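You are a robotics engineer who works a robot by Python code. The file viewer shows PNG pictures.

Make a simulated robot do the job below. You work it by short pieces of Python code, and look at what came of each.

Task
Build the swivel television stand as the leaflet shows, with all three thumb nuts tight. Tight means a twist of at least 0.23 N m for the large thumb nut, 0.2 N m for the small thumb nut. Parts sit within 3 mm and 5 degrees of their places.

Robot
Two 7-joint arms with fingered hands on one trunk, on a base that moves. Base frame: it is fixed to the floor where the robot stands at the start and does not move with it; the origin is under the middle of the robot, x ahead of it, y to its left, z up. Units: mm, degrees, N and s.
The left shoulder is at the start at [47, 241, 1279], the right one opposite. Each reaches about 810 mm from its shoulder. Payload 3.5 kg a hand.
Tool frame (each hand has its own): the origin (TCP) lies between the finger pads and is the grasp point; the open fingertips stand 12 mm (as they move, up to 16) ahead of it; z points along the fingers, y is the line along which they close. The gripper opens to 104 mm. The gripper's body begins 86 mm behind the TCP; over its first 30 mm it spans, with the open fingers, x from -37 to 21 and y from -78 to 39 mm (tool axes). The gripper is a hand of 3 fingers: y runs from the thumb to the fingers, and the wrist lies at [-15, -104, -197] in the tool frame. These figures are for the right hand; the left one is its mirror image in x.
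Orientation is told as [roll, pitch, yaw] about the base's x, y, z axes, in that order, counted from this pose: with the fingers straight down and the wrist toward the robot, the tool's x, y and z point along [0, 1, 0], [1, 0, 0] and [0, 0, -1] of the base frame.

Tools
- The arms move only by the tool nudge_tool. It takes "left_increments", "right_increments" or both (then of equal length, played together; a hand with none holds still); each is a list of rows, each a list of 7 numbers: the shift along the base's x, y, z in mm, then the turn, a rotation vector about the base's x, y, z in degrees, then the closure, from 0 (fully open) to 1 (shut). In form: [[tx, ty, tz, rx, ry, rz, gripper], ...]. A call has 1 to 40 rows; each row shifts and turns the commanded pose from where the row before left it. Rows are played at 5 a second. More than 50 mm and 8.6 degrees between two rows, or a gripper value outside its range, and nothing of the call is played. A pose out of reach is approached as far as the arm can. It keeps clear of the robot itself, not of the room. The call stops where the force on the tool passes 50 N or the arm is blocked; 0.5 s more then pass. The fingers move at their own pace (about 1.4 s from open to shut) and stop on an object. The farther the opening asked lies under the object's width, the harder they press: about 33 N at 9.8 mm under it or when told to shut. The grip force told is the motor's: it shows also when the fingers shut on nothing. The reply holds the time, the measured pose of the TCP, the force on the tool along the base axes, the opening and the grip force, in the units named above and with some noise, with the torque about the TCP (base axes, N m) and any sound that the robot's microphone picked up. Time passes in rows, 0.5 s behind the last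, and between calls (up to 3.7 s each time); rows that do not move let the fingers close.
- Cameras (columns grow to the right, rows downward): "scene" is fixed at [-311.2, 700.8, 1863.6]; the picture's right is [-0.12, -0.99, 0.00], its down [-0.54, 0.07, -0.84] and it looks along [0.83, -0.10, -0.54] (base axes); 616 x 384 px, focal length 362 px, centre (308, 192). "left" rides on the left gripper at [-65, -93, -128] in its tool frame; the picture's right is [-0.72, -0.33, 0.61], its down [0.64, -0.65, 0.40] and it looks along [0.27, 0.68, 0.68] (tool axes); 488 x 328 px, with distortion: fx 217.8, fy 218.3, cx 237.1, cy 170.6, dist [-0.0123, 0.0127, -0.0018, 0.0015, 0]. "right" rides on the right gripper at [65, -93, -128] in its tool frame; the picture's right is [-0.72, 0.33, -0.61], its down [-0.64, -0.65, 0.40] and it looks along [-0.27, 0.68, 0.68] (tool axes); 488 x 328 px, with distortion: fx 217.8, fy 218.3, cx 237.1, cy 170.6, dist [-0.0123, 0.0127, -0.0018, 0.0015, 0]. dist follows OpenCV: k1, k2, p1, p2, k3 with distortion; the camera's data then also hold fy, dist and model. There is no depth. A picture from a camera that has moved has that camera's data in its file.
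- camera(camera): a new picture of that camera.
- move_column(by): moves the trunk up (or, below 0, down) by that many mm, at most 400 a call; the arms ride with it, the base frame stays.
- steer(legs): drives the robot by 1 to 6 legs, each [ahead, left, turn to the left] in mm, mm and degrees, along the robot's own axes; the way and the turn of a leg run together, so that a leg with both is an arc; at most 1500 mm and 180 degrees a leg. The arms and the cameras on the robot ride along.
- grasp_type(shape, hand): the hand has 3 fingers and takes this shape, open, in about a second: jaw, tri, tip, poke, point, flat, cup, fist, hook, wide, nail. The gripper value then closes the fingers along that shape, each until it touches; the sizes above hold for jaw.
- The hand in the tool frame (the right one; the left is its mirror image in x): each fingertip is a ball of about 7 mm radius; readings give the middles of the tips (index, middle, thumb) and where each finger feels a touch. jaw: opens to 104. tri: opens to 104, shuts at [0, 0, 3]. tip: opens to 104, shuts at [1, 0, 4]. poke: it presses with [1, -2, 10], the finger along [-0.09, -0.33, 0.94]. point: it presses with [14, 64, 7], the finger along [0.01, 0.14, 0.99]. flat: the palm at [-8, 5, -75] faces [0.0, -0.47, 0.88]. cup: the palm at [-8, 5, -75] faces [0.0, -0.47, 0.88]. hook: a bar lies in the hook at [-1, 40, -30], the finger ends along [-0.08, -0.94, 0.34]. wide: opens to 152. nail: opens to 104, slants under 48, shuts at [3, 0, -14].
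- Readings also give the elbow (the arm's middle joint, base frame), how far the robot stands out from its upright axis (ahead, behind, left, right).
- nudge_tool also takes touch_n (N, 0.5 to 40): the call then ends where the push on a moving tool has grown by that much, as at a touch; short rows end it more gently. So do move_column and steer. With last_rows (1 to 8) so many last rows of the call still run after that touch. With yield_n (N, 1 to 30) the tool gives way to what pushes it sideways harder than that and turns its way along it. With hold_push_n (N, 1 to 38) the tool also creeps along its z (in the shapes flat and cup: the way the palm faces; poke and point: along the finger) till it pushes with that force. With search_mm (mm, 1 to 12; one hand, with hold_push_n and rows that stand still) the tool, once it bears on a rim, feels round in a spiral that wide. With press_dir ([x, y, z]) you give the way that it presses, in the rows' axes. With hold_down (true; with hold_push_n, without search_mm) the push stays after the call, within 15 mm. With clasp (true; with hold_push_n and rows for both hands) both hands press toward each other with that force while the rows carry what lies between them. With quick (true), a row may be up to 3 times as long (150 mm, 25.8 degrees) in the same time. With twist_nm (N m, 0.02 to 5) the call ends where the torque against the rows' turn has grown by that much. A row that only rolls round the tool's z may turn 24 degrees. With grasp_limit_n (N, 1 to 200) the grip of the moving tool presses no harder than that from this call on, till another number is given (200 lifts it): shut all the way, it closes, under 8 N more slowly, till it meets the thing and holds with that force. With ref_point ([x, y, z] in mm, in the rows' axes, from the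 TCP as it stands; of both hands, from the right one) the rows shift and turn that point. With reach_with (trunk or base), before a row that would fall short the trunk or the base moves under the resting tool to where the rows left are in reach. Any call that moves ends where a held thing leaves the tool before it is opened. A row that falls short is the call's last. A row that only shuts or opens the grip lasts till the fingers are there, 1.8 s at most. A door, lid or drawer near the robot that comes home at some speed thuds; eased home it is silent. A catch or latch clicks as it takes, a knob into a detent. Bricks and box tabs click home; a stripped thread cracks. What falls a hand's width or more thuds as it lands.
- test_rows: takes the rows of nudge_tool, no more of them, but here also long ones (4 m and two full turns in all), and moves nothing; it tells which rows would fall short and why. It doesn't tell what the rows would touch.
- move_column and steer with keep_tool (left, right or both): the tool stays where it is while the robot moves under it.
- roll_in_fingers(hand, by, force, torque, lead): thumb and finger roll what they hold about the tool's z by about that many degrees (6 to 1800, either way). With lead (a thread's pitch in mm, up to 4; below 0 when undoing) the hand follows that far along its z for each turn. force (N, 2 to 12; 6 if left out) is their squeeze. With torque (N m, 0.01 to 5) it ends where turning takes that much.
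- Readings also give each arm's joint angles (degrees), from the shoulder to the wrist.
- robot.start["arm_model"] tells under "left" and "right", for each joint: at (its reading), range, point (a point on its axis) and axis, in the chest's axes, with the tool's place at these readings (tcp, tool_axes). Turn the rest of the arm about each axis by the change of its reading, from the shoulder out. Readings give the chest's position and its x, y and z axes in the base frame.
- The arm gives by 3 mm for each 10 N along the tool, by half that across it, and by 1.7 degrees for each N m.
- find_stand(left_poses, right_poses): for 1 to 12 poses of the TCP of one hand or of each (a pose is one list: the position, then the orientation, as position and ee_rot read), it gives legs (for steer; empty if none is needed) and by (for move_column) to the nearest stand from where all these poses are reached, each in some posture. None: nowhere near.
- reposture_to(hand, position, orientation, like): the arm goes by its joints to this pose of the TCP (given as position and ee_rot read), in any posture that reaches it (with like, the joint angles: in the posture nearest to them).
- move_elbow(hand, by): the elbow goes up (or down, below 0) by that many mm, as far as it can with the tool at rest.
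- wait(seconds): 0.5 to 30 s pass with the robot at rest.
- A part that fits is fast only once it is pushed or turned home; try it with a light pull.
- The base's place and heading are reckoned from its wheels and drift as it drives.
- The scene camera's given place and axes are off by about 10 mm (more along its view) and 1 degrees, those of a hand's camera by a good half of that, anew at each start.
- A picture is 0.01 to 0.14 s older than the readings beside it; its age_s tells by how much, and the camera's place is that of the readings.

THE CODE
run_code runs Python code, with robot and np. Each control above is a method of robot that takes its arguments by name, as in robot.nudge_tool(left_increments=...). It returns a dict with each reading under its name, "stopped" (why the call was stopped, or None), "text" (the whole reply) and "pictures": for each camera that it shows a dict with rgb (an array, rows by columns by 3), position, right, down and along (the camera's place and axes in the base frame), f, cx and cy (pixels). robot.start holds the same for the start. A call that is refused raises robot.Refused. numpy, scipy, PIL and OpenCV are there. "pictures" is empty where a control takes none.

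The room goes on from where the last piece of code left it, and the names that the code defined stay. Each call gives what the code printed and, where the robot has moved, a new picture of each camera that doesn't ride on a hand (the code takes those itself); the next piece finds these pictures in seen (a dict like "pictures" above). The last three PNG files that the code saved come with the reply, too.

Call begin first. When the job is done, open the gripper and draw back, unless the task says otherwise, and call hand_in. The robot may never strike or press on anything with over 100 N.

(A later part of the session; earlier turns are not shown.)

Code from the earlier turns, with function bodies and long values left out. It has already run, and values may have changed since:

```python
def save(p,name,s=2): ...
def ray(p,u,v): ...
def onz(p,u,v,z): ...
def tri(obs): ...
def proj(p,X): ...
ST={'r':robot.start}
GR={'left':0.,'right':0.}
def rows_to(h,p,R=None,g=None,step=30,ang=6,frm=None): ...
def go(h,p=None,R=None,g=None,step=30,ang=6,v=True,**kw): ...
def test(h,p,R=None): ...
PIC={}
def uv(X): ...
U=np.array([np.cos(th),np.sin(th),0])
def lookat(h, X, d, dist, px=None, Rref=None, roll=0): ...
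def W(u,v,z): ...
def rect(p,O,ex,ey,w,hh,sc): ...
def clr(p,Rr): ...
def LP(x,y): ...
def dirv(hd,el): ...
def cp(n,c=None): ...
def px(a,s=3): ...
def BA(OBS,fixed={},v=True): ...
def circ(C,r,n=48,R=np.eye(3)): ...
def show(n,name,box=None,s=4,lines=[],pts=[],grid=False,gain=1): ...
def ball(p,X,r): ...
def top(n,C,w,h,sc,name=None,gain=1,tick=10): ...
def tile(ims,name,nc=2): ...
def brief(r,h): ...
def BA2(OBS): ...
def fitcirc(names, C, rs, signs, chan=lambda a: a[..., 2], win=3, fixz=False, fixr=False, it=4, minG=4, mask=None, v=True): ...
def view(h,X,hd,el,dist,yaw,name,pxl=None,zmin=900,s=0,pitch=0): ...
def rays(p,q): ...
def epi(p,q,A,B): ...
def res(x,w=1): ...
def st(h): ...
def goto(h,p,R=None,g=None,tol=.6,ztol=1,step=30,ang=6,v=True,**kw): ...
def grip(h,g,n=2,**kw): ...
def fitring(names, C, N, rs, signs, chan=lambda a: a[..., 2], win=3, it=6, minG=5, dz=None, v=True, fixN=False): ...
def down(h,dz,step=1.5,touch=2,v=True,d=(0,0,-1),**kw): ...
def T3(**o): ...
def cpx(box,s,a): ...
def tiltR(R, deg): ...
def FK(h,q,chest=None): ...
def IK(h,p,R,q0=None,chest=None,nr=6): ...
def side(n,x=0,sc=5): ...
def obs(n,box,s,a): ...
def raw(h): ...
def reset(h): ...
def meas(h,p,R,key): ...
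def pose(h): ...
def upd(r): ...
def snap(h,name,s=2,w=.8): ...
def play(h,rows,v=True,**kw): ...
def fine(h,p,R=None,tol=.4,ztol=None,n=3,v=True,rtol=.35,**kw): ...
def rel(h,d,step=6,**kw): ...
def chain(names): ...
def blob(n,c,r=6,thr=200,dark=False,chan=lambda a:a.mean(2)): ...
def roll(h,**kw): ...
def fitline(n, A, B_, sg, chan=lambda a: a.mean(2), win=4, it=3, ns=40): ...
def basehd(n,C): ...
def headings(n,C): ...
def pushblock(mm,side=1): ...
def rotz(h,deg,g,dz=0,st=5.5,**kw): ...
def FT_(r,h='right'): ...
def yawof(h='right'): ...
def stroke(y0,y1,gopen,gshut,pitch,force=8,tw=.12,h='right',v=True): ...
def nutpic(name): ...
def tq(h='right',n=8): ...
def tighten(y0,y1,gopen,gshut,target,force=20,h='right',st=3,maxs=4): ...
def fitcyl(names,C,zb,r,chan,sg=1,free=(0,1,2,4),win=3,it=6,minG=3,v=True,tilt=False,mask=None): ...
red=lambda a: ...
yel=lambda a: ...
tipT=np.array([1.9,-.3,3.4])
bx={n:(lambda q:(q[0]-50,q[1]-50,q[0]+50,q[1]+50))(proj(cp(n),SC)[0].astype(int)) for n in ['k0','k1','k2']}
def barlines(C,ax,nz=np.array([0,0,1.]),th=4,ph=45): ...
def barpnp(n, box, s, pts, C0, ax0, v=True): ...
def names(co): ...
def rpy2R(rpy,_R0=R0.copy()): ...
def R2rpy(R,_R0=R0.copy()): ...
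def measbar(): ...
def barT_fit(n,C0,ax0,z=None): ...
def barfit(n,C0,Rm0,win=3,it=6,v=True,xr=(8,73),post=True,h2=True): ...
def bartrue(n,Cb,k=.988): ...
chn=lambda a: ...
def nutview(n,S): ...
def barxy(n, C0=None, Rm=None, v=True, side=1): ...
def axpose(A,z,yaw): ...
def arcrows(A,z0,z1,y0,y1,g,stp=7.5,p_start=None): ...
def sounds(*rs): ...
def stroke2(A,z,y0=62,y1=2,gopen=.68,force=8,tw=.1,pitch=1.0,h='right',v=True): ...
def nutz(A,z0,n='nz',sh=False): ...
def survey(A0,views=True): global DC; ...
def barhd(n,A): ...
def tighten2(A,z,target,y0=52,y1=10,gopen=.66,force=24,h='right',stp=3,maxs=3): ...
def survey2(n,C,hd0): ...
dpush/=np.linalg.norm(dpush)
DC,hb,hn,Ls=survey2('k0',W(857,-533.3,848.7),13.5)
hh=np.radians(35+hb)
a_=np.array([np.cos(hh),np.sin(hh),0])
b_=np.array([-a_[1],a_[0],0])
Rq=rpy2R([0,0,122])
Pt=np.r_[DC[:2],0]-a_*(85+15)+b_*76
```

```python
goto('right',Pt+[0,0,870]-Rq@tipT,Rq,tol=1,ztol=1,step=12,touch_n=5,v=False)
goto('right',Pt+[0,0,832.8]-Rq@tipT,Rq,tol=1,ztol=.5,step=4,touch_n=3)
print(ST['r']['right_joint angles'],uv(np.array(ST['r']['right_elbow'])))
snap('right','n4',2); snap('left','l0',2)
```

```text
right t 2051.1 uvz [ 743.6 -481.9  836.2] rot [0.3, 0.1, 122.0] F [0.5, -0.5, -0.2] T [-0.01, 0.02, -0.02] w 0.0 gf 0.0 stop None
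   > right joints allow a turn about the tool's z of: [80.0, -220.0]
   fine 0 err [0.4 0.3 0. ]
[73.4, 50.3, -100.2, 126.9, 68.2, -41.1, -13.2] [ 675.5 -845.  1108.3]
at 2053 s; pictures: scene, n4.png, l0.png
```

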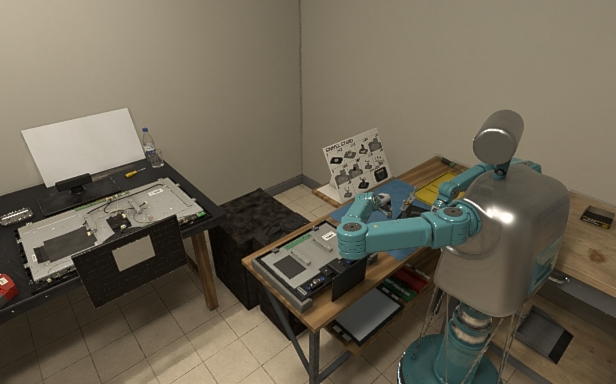

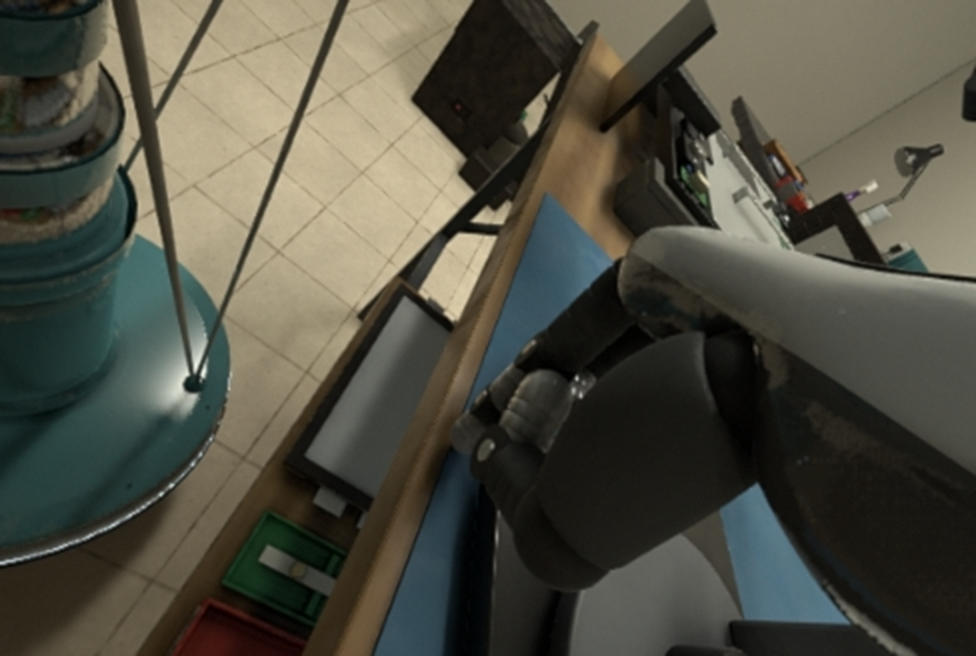

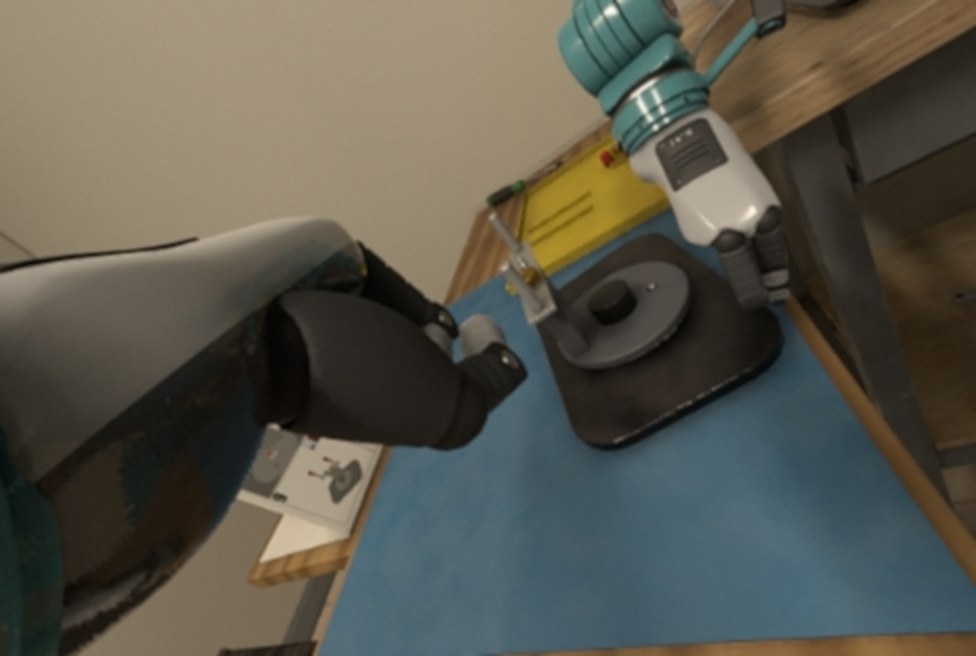

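```python
for hd_,L_ in ((14,8),(38,14),(34,14),(30,12)):
    d=W(np.cos(np.radians(hd_)),np.sin(np.radians(hd_)),0)-W(0,0,0)
    r=rel('right',d*L_,step=2,touch_n=12,v=False); print(uv(pose('right')[0]),uv(np.array(r['right_force'])),r.get('right_touch'),r['right_fingertips'][0],r['stopped'],sounds(r))
    if r['stopped']: break
rel('right',-U*10,step=3,v=False)
snap('left','l0',2)
r=rel('right',[0,0,160],step=12,touch_n=6,v=False)
goto('right',W(840,-540,1030),rpy2R([0,0,90]),tol=3,ztol=3,v=False)
view('right',W(865,-535,850),30,85,270,35,'k0',zmin=1005)
top('k0',W(858,-535,836),340,280,3,'kt',gain=1.3)
```

```text
[ 750.5 -479.5  836. ] [-2.6 -0.5 -0.5] [[-2.9, 3.9, 1.5], None, None] [1.1, -2.4, 2.2] None []
[ 757.  -473.7  835.1] [-9.3 -2.9  0.8] [[-3.1, 6.5, 2.3], None, None] [1.9, -0.2, 3.8] None []
[ 768.3 -464.8  835.5] [-9.8 -3.4  0.5] [[-2.5, 6.9, 3.1], None, None] [2.0, 0.1, 3.0] None []
[ 778.6 -457.9  835.6] [-9.3  0.4 -1.6] [[-3.0, 6.6, 2.9], None, None] [1.4, 1.0, 3.5] None []
at 2073 s; pictures: scene, l0.png, kt.png
```

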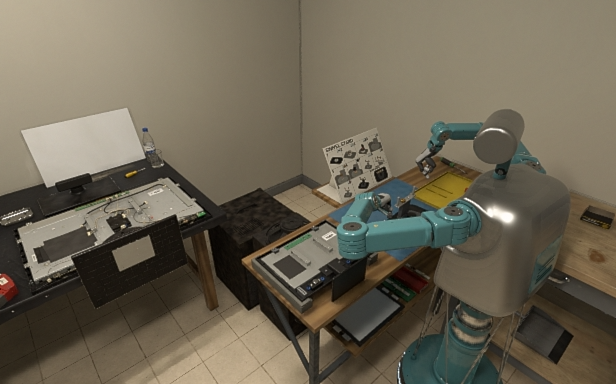

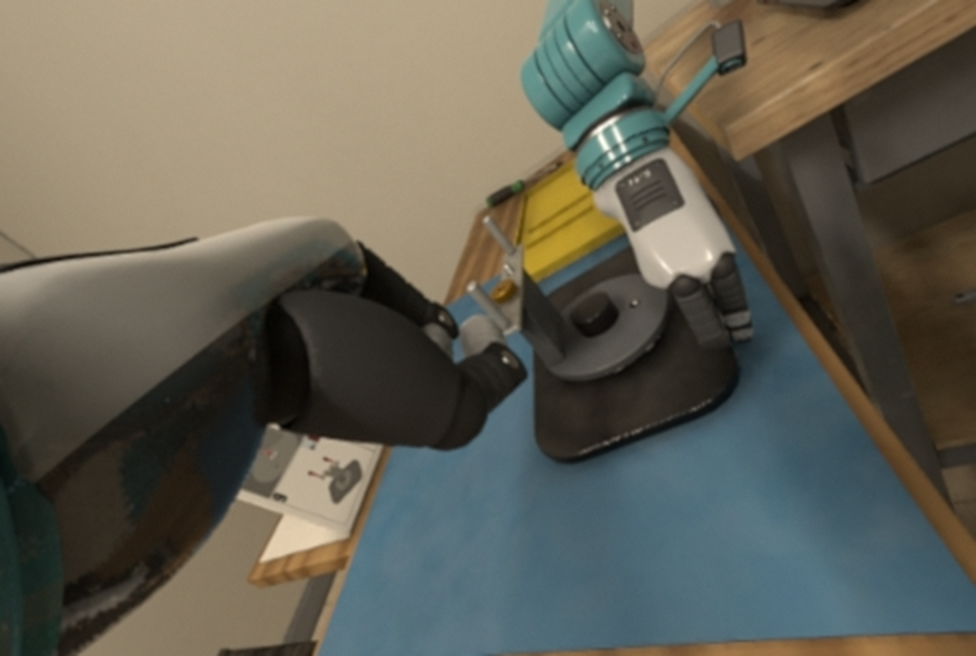

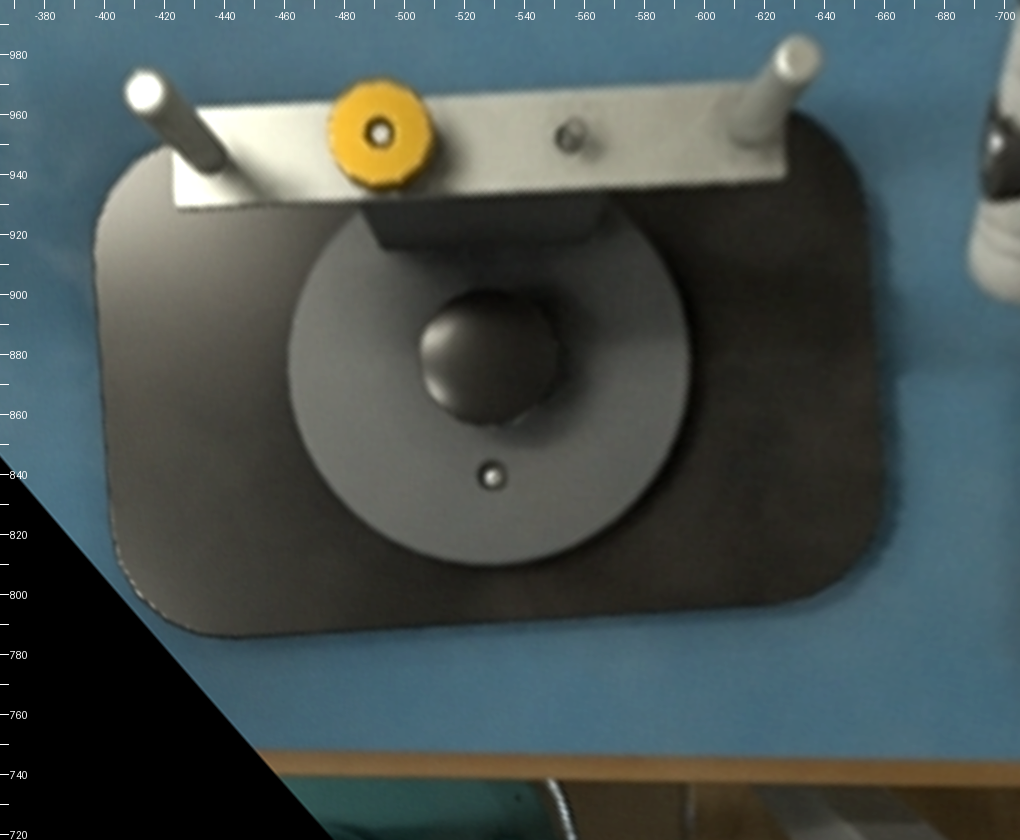

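```python
DC,hb,hn,Ls=survey2('k0',W(876,-528,848.7),3)
hh=np.radians(35+hn); a_=np.array([np.cos(hh),np.sin(hh),0]); b_=np.array([-a_[1],a_[0],0])
SC=np.r_[DC[:2],938.4]+a_*46.3; SA=SC+23.1*b_; SB=SC-23.1*b_; print(uv(SA),uv(SB))
view('right',SB,50,65,170,40,'k1',zmin=990)
view('right',SB,70,55,180,70,'k2',zmin=990)
view('right',SB,110,55,180,100,'k3',zmin=990)
view('right',SB,10,55,180,35,'k4',zmin=990)
ims=[]
for n in ['k1','k2','k3','k4']:
    q=proj(cp(n),SC)[0].astype(int); bx[n]=(q[0]-50,q[1]-50,q[0]+50,q[1]+50)
    ims.append(show(n,None,bx[n],7,lines=[circ(SB,3),circ(SB-[0,0,9.2],3.6),circ(SA+[0,0,1.8],12.2),circ(SA,3)],gain=1.1))
tile(ims,'k',2)
```

```text
circle [ 875.8 -527.9  848.7] r [64.5] n 45 med 0.09
base 3.59 (0.05)  bar far 2.94 (0.06) near 2.54 (0.10)
[ 920.9 -502.6  938.4] [ 923.1 -548.7  938.4]
at 2084 s; pictures: scene, k.png
```

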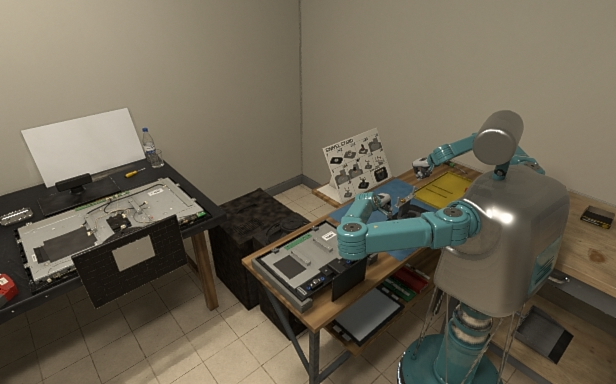

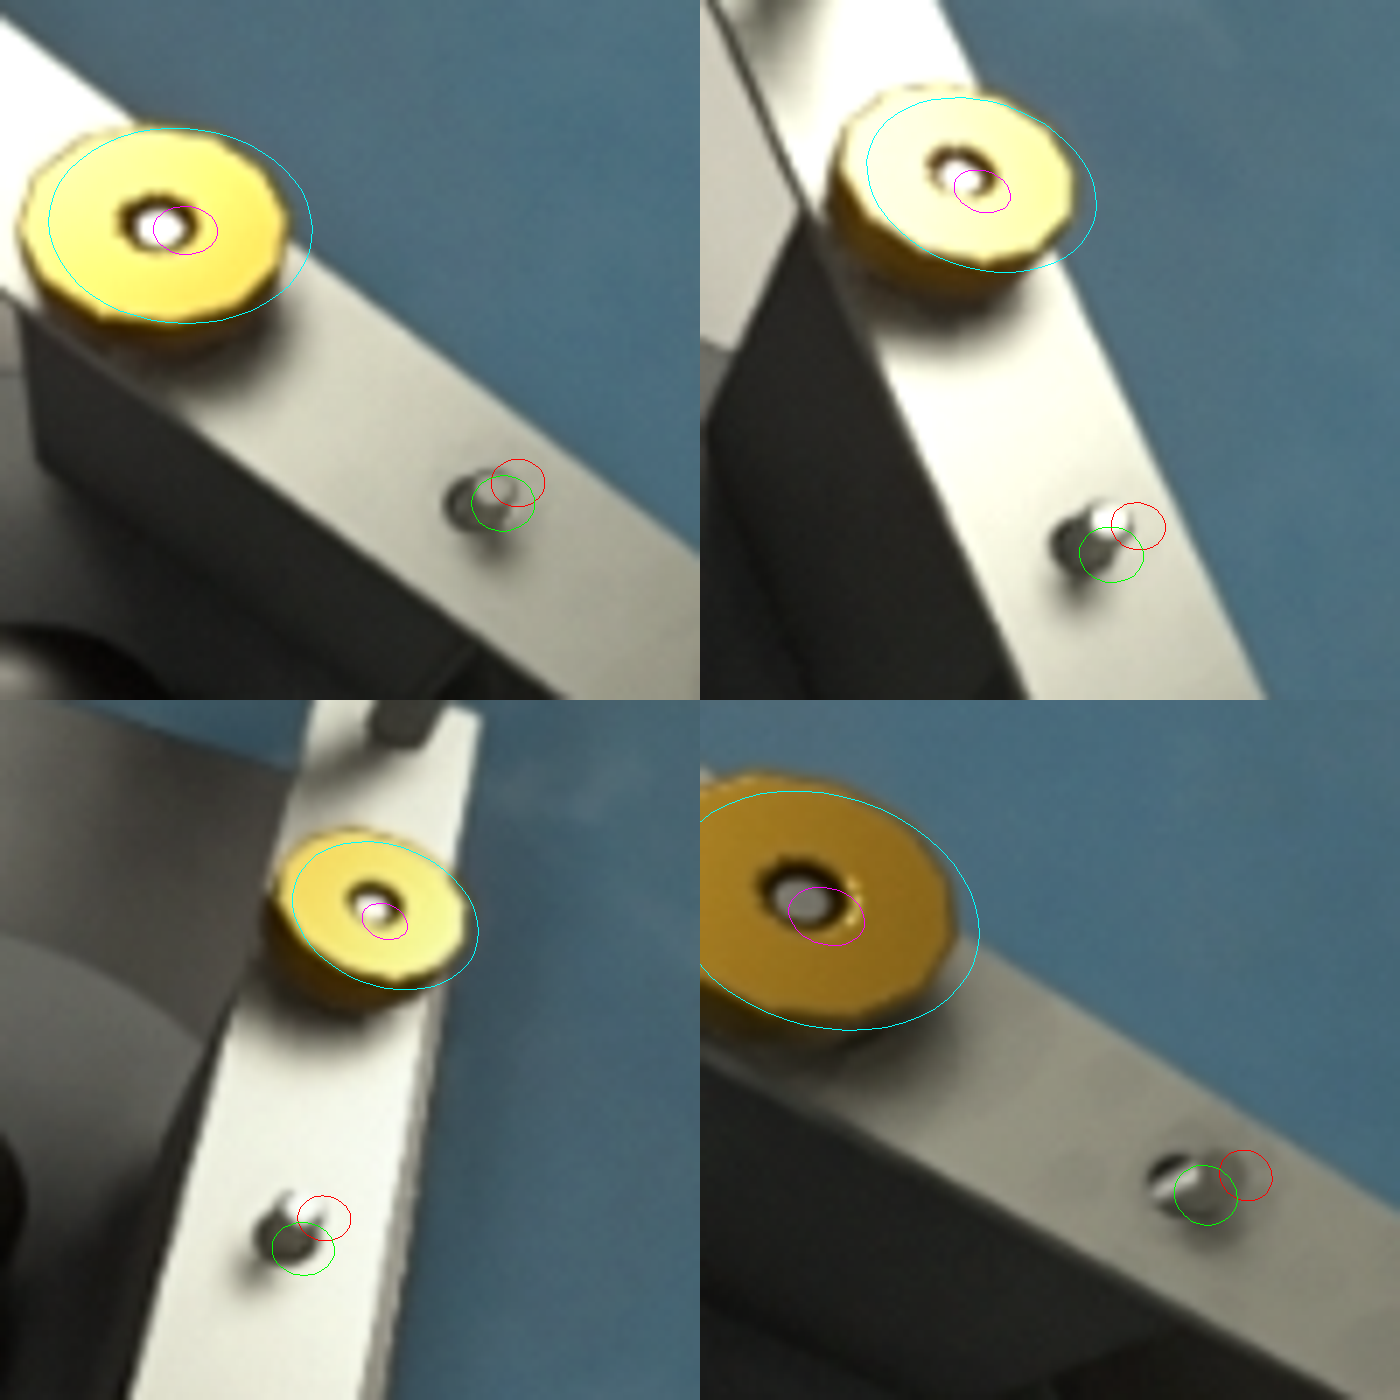

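```python
SA,e1=tri([obs('k1',bx['k1'],7,(160,229)),obs('k2',bx['k2'],7,(260,181)),obs('k3',bx['k3'],7,(374,212)),obs('k4',bx['k4'],7,(97,201))])
SB,e2=tri([obs('k1',bx['k1'],7,(493,491)),obs('k2',bx['k2'],7,(407,521)),obs('k3',bx['k3'],7,(304,507)),obs('k4',bx['k4'],7,(522,472))])
print(uv(SA),e1,uv(SB),e2,np.linalg.norm(SA-SB),np.degrees(np.arctan2(*uv(SA-SB)[1::-1]))-90)
NB=W(812.7,-1011.4,836)
go('right',W(920,-700,1030),rpy2R([0,0,50]),v=False)
goto('right',W(850,-960,990),rpy2R([0,0,50]),tol=3,ztol=3)
upd(robot.grasp_type(shape='tip',hand='right')); GR['right']=0
r=grip('right',.66,n=3,v=False)
for yw in (-5,5,20,55,90,175):
    print(yw,end=' '); test('right',NB+[0,0,1],rpy2R([0,0,yw]))
print(ST['r']['right_joint angles'],uv(np.array(ST['r']['right_elbow'])))
```

```text
[ 919.8 -500.4  937.3] [0.3 0.4 0.5 1.1] [ 921.1 -547.   937.3] [0.5 0.6 0.4 1.2] 46.642154535923595 1.580637426260509
right t 2087.5 uvz [ 848.5 -959.7  993. ] rot [0.0, 0.0, 49.8] F [-0.4, 0.3, 0.9] T [0.0, 0.0, 0.02] w 0.0 gf 0.0 stop None
   > right joints allow a turn about the tool's z of: [200.0, -80.0]
   fine 0 err [-1.5  0.3  2.9]
   tips [[0.2, 24.2, 3.9], [-9.1, -4.6, -47.5], [0.1, -26.1, 3.5]]
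-5 every row is in reach
right fingertips at the last pose, as now bent (base frame): [[1272.0, -363.0, 831.0], [1243.0, -370.0, 882.0], [1222.0, -359.0, 832.0]]
5 every row is in reach
right fingertips at the last pose, as now bent (base frame): [[1272.0, -359.0, 831.0], [1245.0, -371.0, 882.0], [1222.0, -364.0, 833.0]]
20 every row is in reach
right fingertips at the last pose, as now bent (base frame): [[1270.0, -353.0, 832.0], [1247.0, -371.0, 883.0], [1223.0, -371.0, 833.0]]
55 every row is in reach
right fingertips at the last pose, as now bent (base frame): [[1261.0, -342.0, 832.0], [1253.0, -370.0, 883.0], [1233.0, -383.0, 833.0]]
90 every row is in reach
right fingertips at the last pose, as now bent (base frame): [[1248.0, -337.0, 831.0], [1257.0, -365.0, 882.0], [1248.0, -387.0, 832.0]]
175 right hand would fall short: row 9, 10, 11, 12, 13, 14, 15, 16 (row 9: the arm is stretched; short by 11.0 mm and 7.0 degrees; the last pose is in reach with the trunk moved by -150.0 mm; with reach_with the robot looks for a place from which the rows are in reach)
right fingertips at the last pose, as now bent (base frame): [[1223.0, -359.0, 832.0], [1252.0, -352.0, 883.0], [1273.0, -363.0, 833.0]]
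[93.9, 93.9, -88.4, 86.8, 108.3, -55.1, -31.2] [ 481.5 -919.2 1198. ]
at 2090 s; pictures: scene
```

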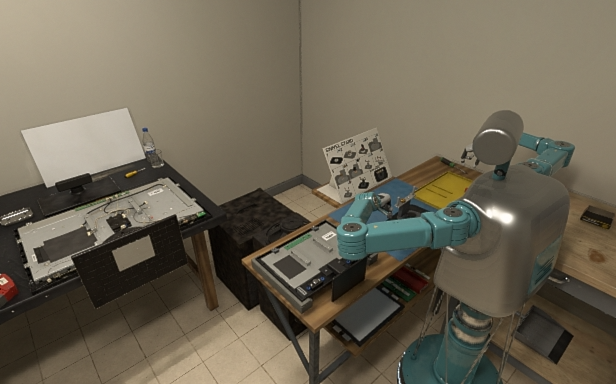

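```python
CX=W(816,-990,840)
view('right',CX,40,80,190,50,'n0',zmin=900)
view('right',CX,-20,60,180,20,'n1',zmin=900)
view('right',CX,80,62,180,80,'n2',zmin=900)
x_=fitcirc(['n0','n1','n2'],W(812.7,-1011.4,835.5),[3.3],[1],chan=lambda a:a[...,0],win=4,it=6)
NB=x_[:3].copy()
ims=[]
for n in ['n0','n1','n2']:
    q=proj(cp(n),CX)[0].astype(int); ims.append(show(n,None,(q[0]-65,q[1]-65,q[0]+65,q[1]+65),5,lines=[circ(NB,3.2),circ(NB,12.2),circ(W(834.8,-973.2,849),9),circ(W(800.4,-960.4,849),9)],gain=1.2))
tile(ims,'k',3)
top('n0',W(820,-990,838),160,130,5,'kt',gain=1.2)
```

```text
circle [  812.2 -1012.8   836.7] r [3.1] n 216 med 0.3
at 2099 s; pictures: scene, k.png, kt.png
```

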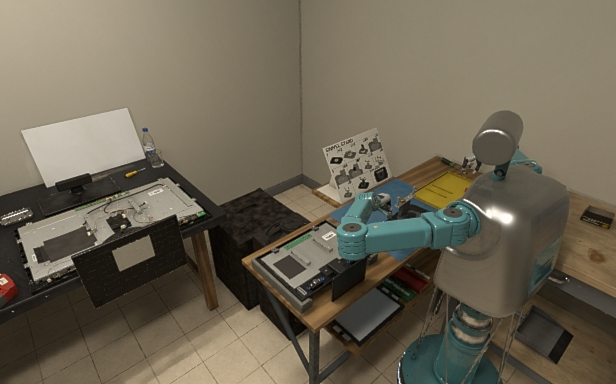

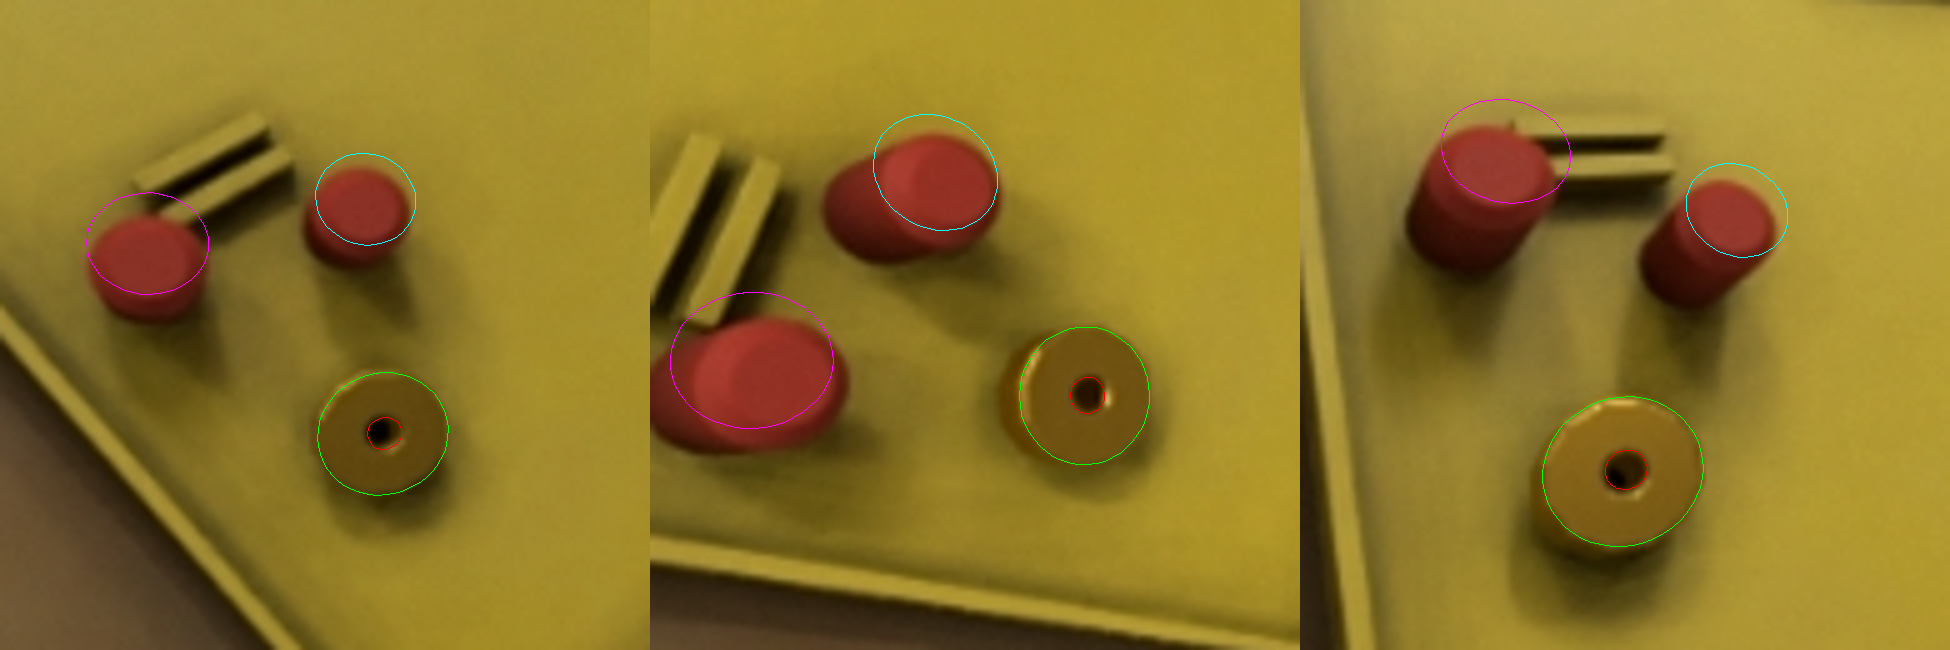

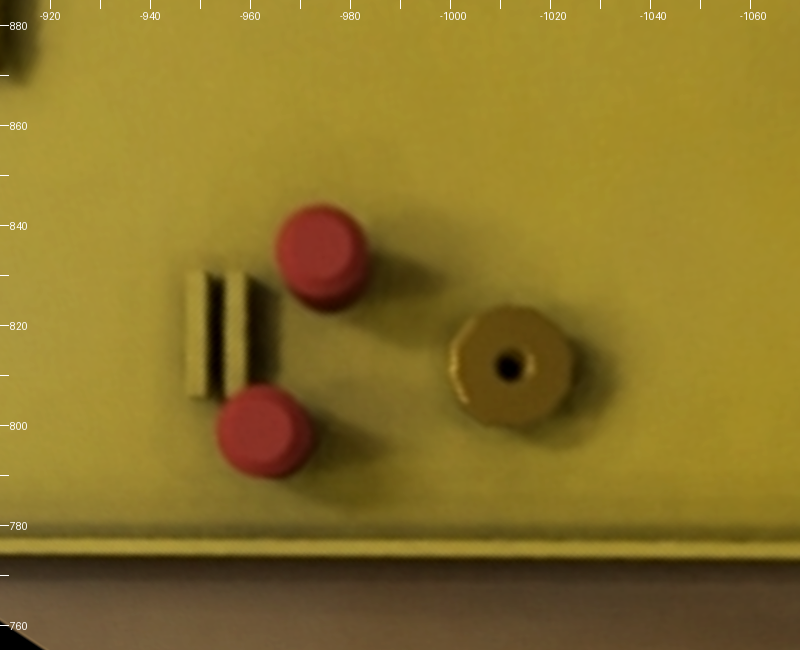

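```python
Rn=rpy2R([0,0,-8])
r=grip('right',.68,n=2,v=False)
Pg=np.r_[NB[:2],0]-Rn@np.array([0.2,-.8,0])
goto('right',Pg+[0,0,920],Rn,step=15,v=False)
print(ST['r']['right_joint angles'],uv(np.array(ST['r']['right_elbow'])))
goto('right',Pg+[0,0,868],Rn,step=8,tol=.4,touch_n=4)
print(ST['r']['right_joint angles'],uv(np.array(ST['r']['right_elbow'])))
snap('right','n3',0); x_=fitcirc(['n3'],NB,[3.1],[1],chan=lambda a:a[...,0],win=3,fixz=True)
p,R=pose('right'); print(R.T@(x_[:3]-p))
show('n3','g2',(130,130,330,310),5,lines=[circ(x_[:3],12.2),circ(x_[:3],3.1)])
```

```text
tips [[0.2, 24.2, 3.9], [-9.1, -4.6, -47.5], [-0.5, -25.0, 2.2]]
[80.9, 98.1, -91.3, 100.3, 56.0, -47.9, 59.3] [ 459.6 -921.3 1202.9]
right t 2106.2 uvz [  811.8 -1014.    867.6] rot [-0.2, -0.2, -8.0] F [0.2, 0.1, -0.2] T [-0.01, 0.03, -0.02] w 33.1 gf 0.0 stop None
   > right joints allow a turn about the tool's z of: [130.0, -20.0]
   fine 1 err [-0.3 -0.2 -0.1]
[76.1, 94.3, -96.3, 96.6, 49.1, -40.0, 67.8] [ 479.6 -919.9 1195.4]
circle [  812.5 -1012.6   836.7] r [3.] n 73 med 0.1
[ 1.1 -0.7 30.8]
at 2107 s; pictures: scene, g2.png
```

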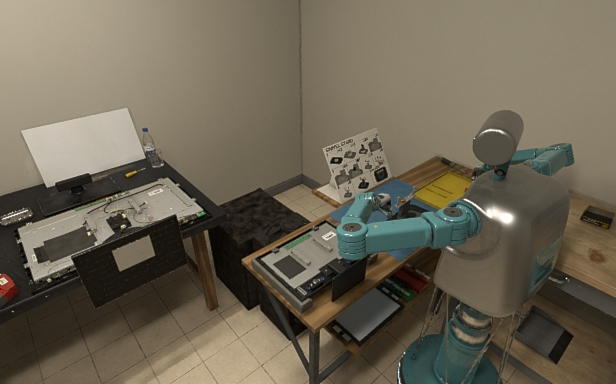

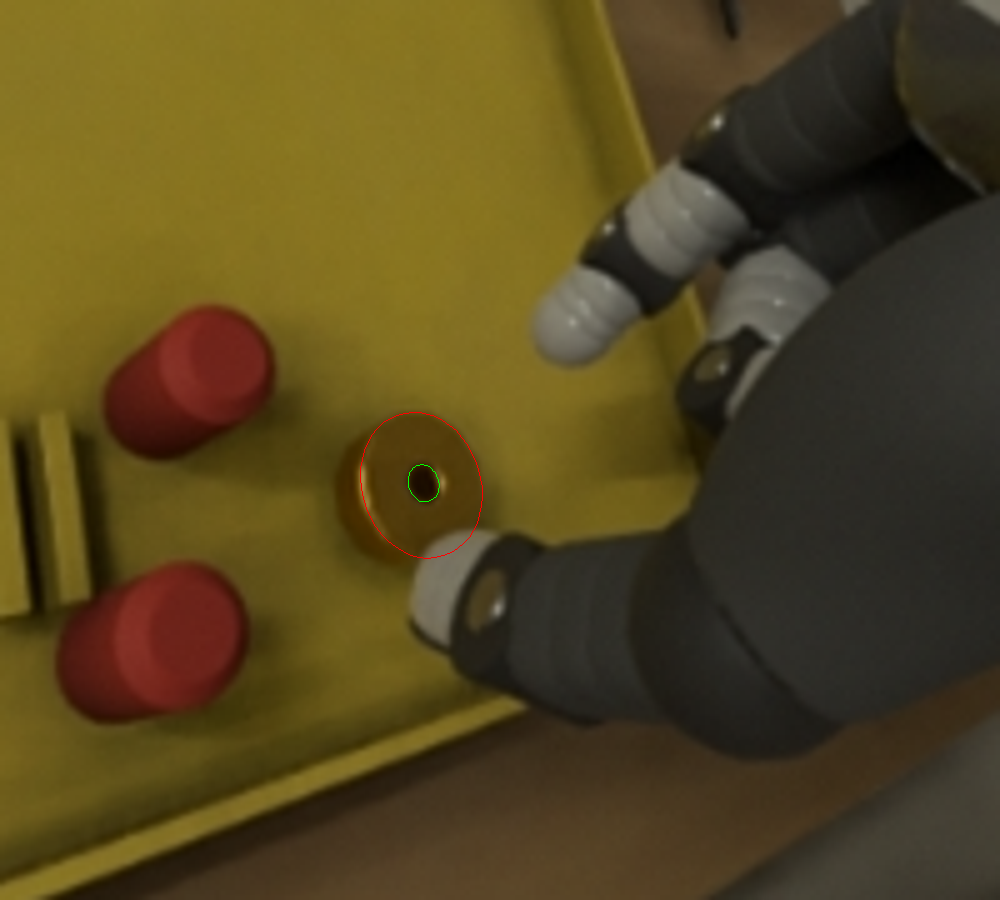

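```python
rel('right',Rn@np.array([.7,0,0]),v=False)
r=down('right',24,2.5,2.5,v=False); print(r['stopped'],r.get('right_touch'))
if not r['stopped']: r=down('right',11,1.2,2)
print('z',pose('right')[0][2])
snap('right','n3',0); x_=fitcirc(['n3'],NB,[3.1],[1],chan=lambda a:a[...,0],win=3,fixz=True)
p,R=pose('right'); print(R.T@(x_[:3]-p))
show('n3','g2',(130,130,330,310),5,lines=[circ(x_[:3],12.2),circ(x_[:3],3.1)])
```

```text
None None
right t 2112.3 uvz [  811.8 -1013.2   835.9] rot [-0.2, -0.2, -8.0] F [-0.5, -0.9, 0.0] T [-0.01, -0.01, -0.01] w 32.7 gf 0.0 stop stopped in row 9 (right hand): the force on the tool changed by as much as was asked; the commanded pose now lies on the row's line, as far along as the tool got
   > right_touch: [-, -, [4.2, -28.2, 12.2]]
   > right joints allow a turn about the tool's z of: [120.0, -10.0]
   > stopped in row 9 (right hand): the force on the tool changed by as much as was asked; the commanded pose now lies on the row's line, as far along as the tool got
z 835.8958517843042
circle [  812.8 -1012.7   836.7] r [2.9] n 73 med 0.1
[ 1.2  0.2 -0.5]
at 2113 s; pictures: scene, g2.png
```

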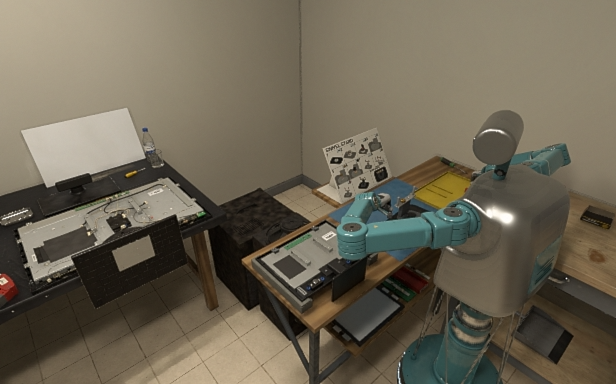

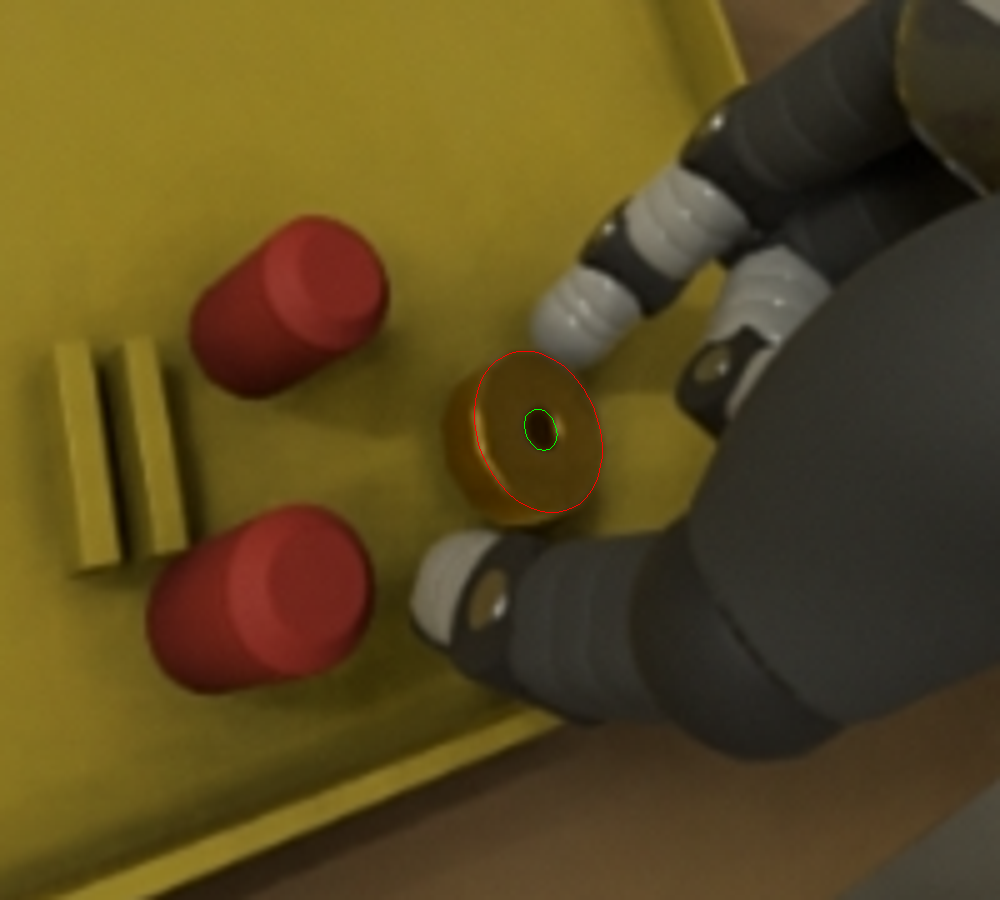

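```python
rel('right',Rn@np.array([.6,1.2,0])+[0,0,.8],v=False)
r=play('right',[[0,0,0,0,0,0,g] for g in (.72,.75,.78,.85,1,1,1)],grasp_limit_n=8); print(r['right_fingertips'])
rel('right',[0,0,35],step=5)
snap('right','n4',0); p,R=pose('right'); x_=fitcirc(['n4'],p+R@np.array([0,-.8,.8]),[3.1],[1],chan=lambda a:a[...,0],win=3,fixz=True); nutT=R.T@(x_[:3]-p); print(nutT)
show('n4','k',(170,150,310,280),7,lines=[circ(p+R@nutT,r_) for r_ in (12.2,3.2)],gain=1.4)
```

```text
right t 2116.1 uvz [  813.7 -1014.3   837.3] rot [-0.2, -0.2, -8.0] F [-0.5, -0.5, 0.5] T [0.0, 0.04, -0.01] w 20.6 gf 8.6 stop None
   > left_mean force: [-0.01, 0.2, -0.17]
   > right_mean force: [-0.03, -0.1, -0.13]
   > right_touch: [[-0.4, 12.5, 4.0], -, [1.7, -11.0, 3.0]]
   > right joints allow a turn about the tool's z of: [130.0, -10.0]
[[-0.8, 16.9, 4.0], [-7.7, -3.1, -55.5], [-0.3, -17.1, 4.0]]
right t 2117.8 uvz [  814.3 -1013.8   871.4] rot [-0.1, -0.3, -7.9] F [0.5, 0.4, 0.2] T [-0.02, 0.0, 0.02] w 20.6 gf 7.5 stop None
   > right_touch: [[-0.2, 11.4, 3.8], -, [1.6, -10.7, 3.2]]
   > right joints allow a turn about the tool's z of: [130.0, -20.0]
circle [  813.8 -1014.    870.8] r [2.9] n 73 med 0.28
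[-0.2  0.   0.8]
at 2119 s; pictures: scene, k.png
```

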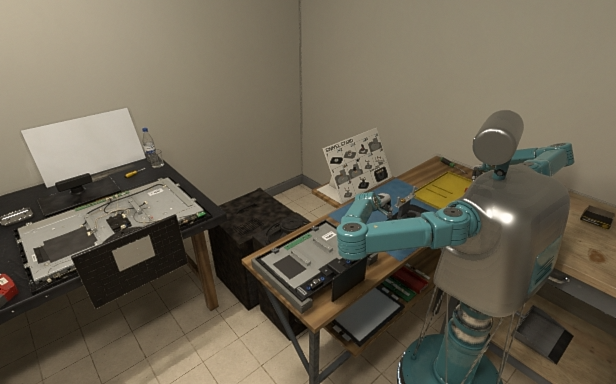

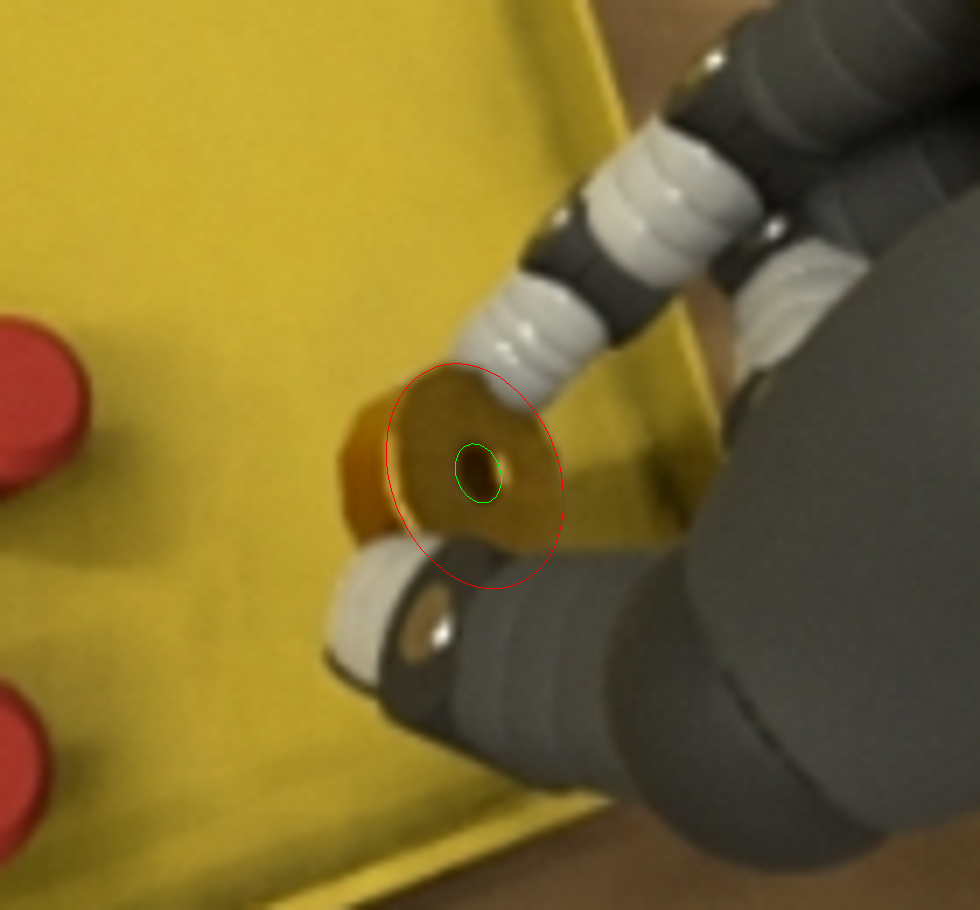

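```python
rel('right',[0,0,140],step=20,v=False)
Rp=rpy2R([0,0,42])
Pp=np.r_[SB[:2],0]-Rp@np.r_[nutT[:2],0]
goto('right',Pp+[0,0,1015],Rp,step=25,ang=5,v=False)
goto('right',Pp+[0,0,975],Rp,step=10,tol=.4,touch_n=4)
print(ST['r']['right_joint angles'],uv(np.array(ST['r']['right_elbow'])))
snap('right','n3',0)
tp,tR=PIC['n3']['tcp']; x_=fitcirc(['n3'],tp+tR@nutT,[3.1],[1],chan=lambda a:a[...,0],win=2,fixz=True); nutT=tR.T@(x_[:3]-tp); print(nutT)
axS=(SA-SB)/np.linalg.norm(SA-SB); SC=(SA+SB)/2
show('n3','k',(160,160,280,270),9,lines=[circ(tp+tR@nutT,r_) for r_ in (12.2,3.2)]+[circ(SB,3),circ(SB-[0,0,9],3.6),circ(SA,3),circ(SA+[0,0,1.8],12.2)],gain=1.3)
```

```text
right t 2127.8 uvz [ 920.8 -546.8  973.4] rot [0.0, -0.2, 42.0] F [-0.1, -0.1, 0.3] T [0.03, 0.03, 0.01] w 21.9 gf 7.7 stop None
   > right_touch: [[0.3, 12.3, 2.1], -, [2.5, -12.3, 3.5]]
   > right joints allow a turn about the tool's z of: [120.0, -210.0]
   fine 1 err [-0.1  0.  -0.5]
[84.8, 46.2, -80.8, 122.4, 48.6, -79.1, 67.0] [ 706.5 -827.9 1152.4]
circle [ 921.3 -546.6  973.7] r [3.] n 73 med 0.11
[ 0.2 -0.1  0.8]
at 2129 s; pictures: scene, k.png
```

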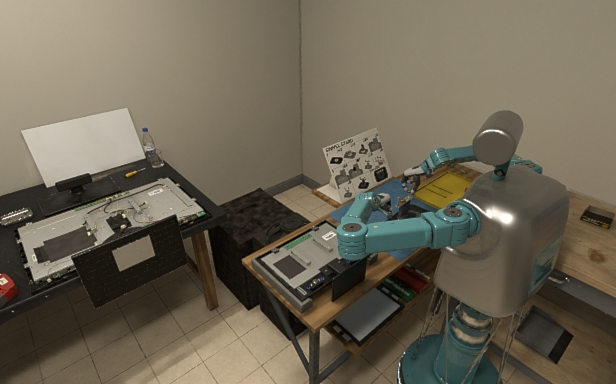

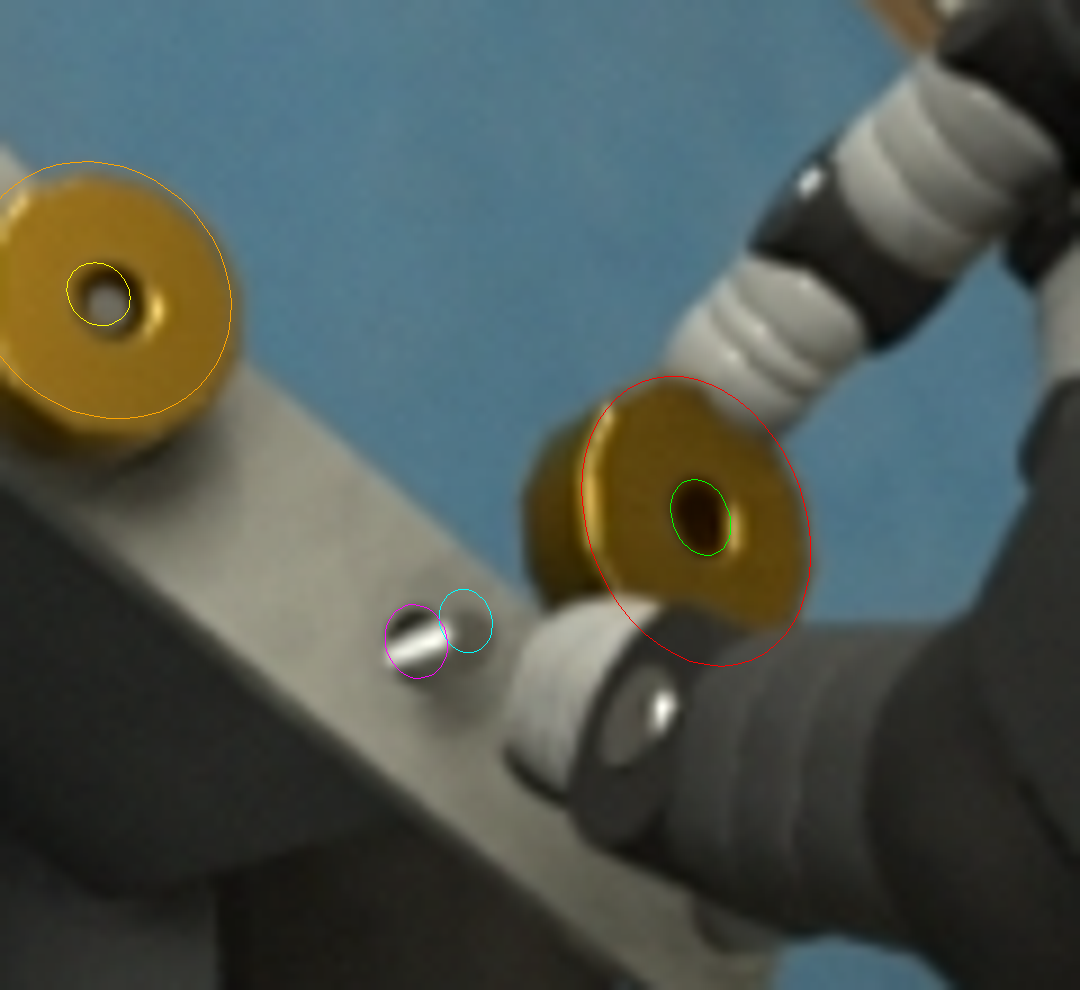

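```python
Sv=onz(cp('n3'),*cpx((160,160),9,(470,629)),937.8); e=Sv-x_[:3]; e[2]=0; print(uv(Sv),uv(e))
rel('right',e+[0,0,-18],step=5,v=False)
r=down('right',12,.8,2.5)
r=play('right',[[0,0,0,0,0,0,1]]*3,v=False); print(uv(pose('right')[0]),FT_(r))
r=play('right',[[0,0,0,0,0,0,1]]*8,hold_push_n=3,press_dir=[0,0,-1],v=False); print(uv(pose('right')[0]),FT_(r),sounds(r))
def nutview(n):
    snap('right',n,0,w=0); tp,tR=PIC[n]['tcp']
    return show(n,None,(170,160,290,270),7,lines=[circ(tp+tR@nutT,r_) for r_ in (12.2,3.3)],gain=1.3)
im=nutview('n4'); snap('left','l0',0); tile([im,show('l0',None,(205,80,310,176),8,gain=1.3)],'k',2)
```

```text
[ 920.4 -547.7  937.8] [-0.9 -1.1  0. ]
right t 2133.2 uvz [ 920.8 -548.   945.2] rot [0.0, -0.2, 42.0] F [1.0, -1.6, 1.1] T [-0.01, -0.01, -0.01] w 20.7 gf 8.1 stop stopped in row 15 (right hand): the force on the tool changed by as much as was asked; the commanded pose now lies on the row's line, as far along as the tool got
   > right_touch: [[1.1, 10.8, 2.7], -, [1.0, -11.3, 2.2]]
   > right joints allow a turn about the tool's z of: [110.0, -210.0]
   > stopped in row 15 (right hand): the force on the tool changed by as much as was asked; the commanded pose now lies on the row's line, as far along as the tool got
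[ 920.7 -547.9  945.2] F [1.14, -0.61, 0.58] T [-0.01, 0.01, -0.02] w 20.7 gf 7.9
[ 921.2 -547.7  945.5] F [0.44, -0.77, 2.34] T [0.0, 0.01, 0.01] w 20.8 gf 8.4 []
at 2137 s; pictures: scene, k.png
```

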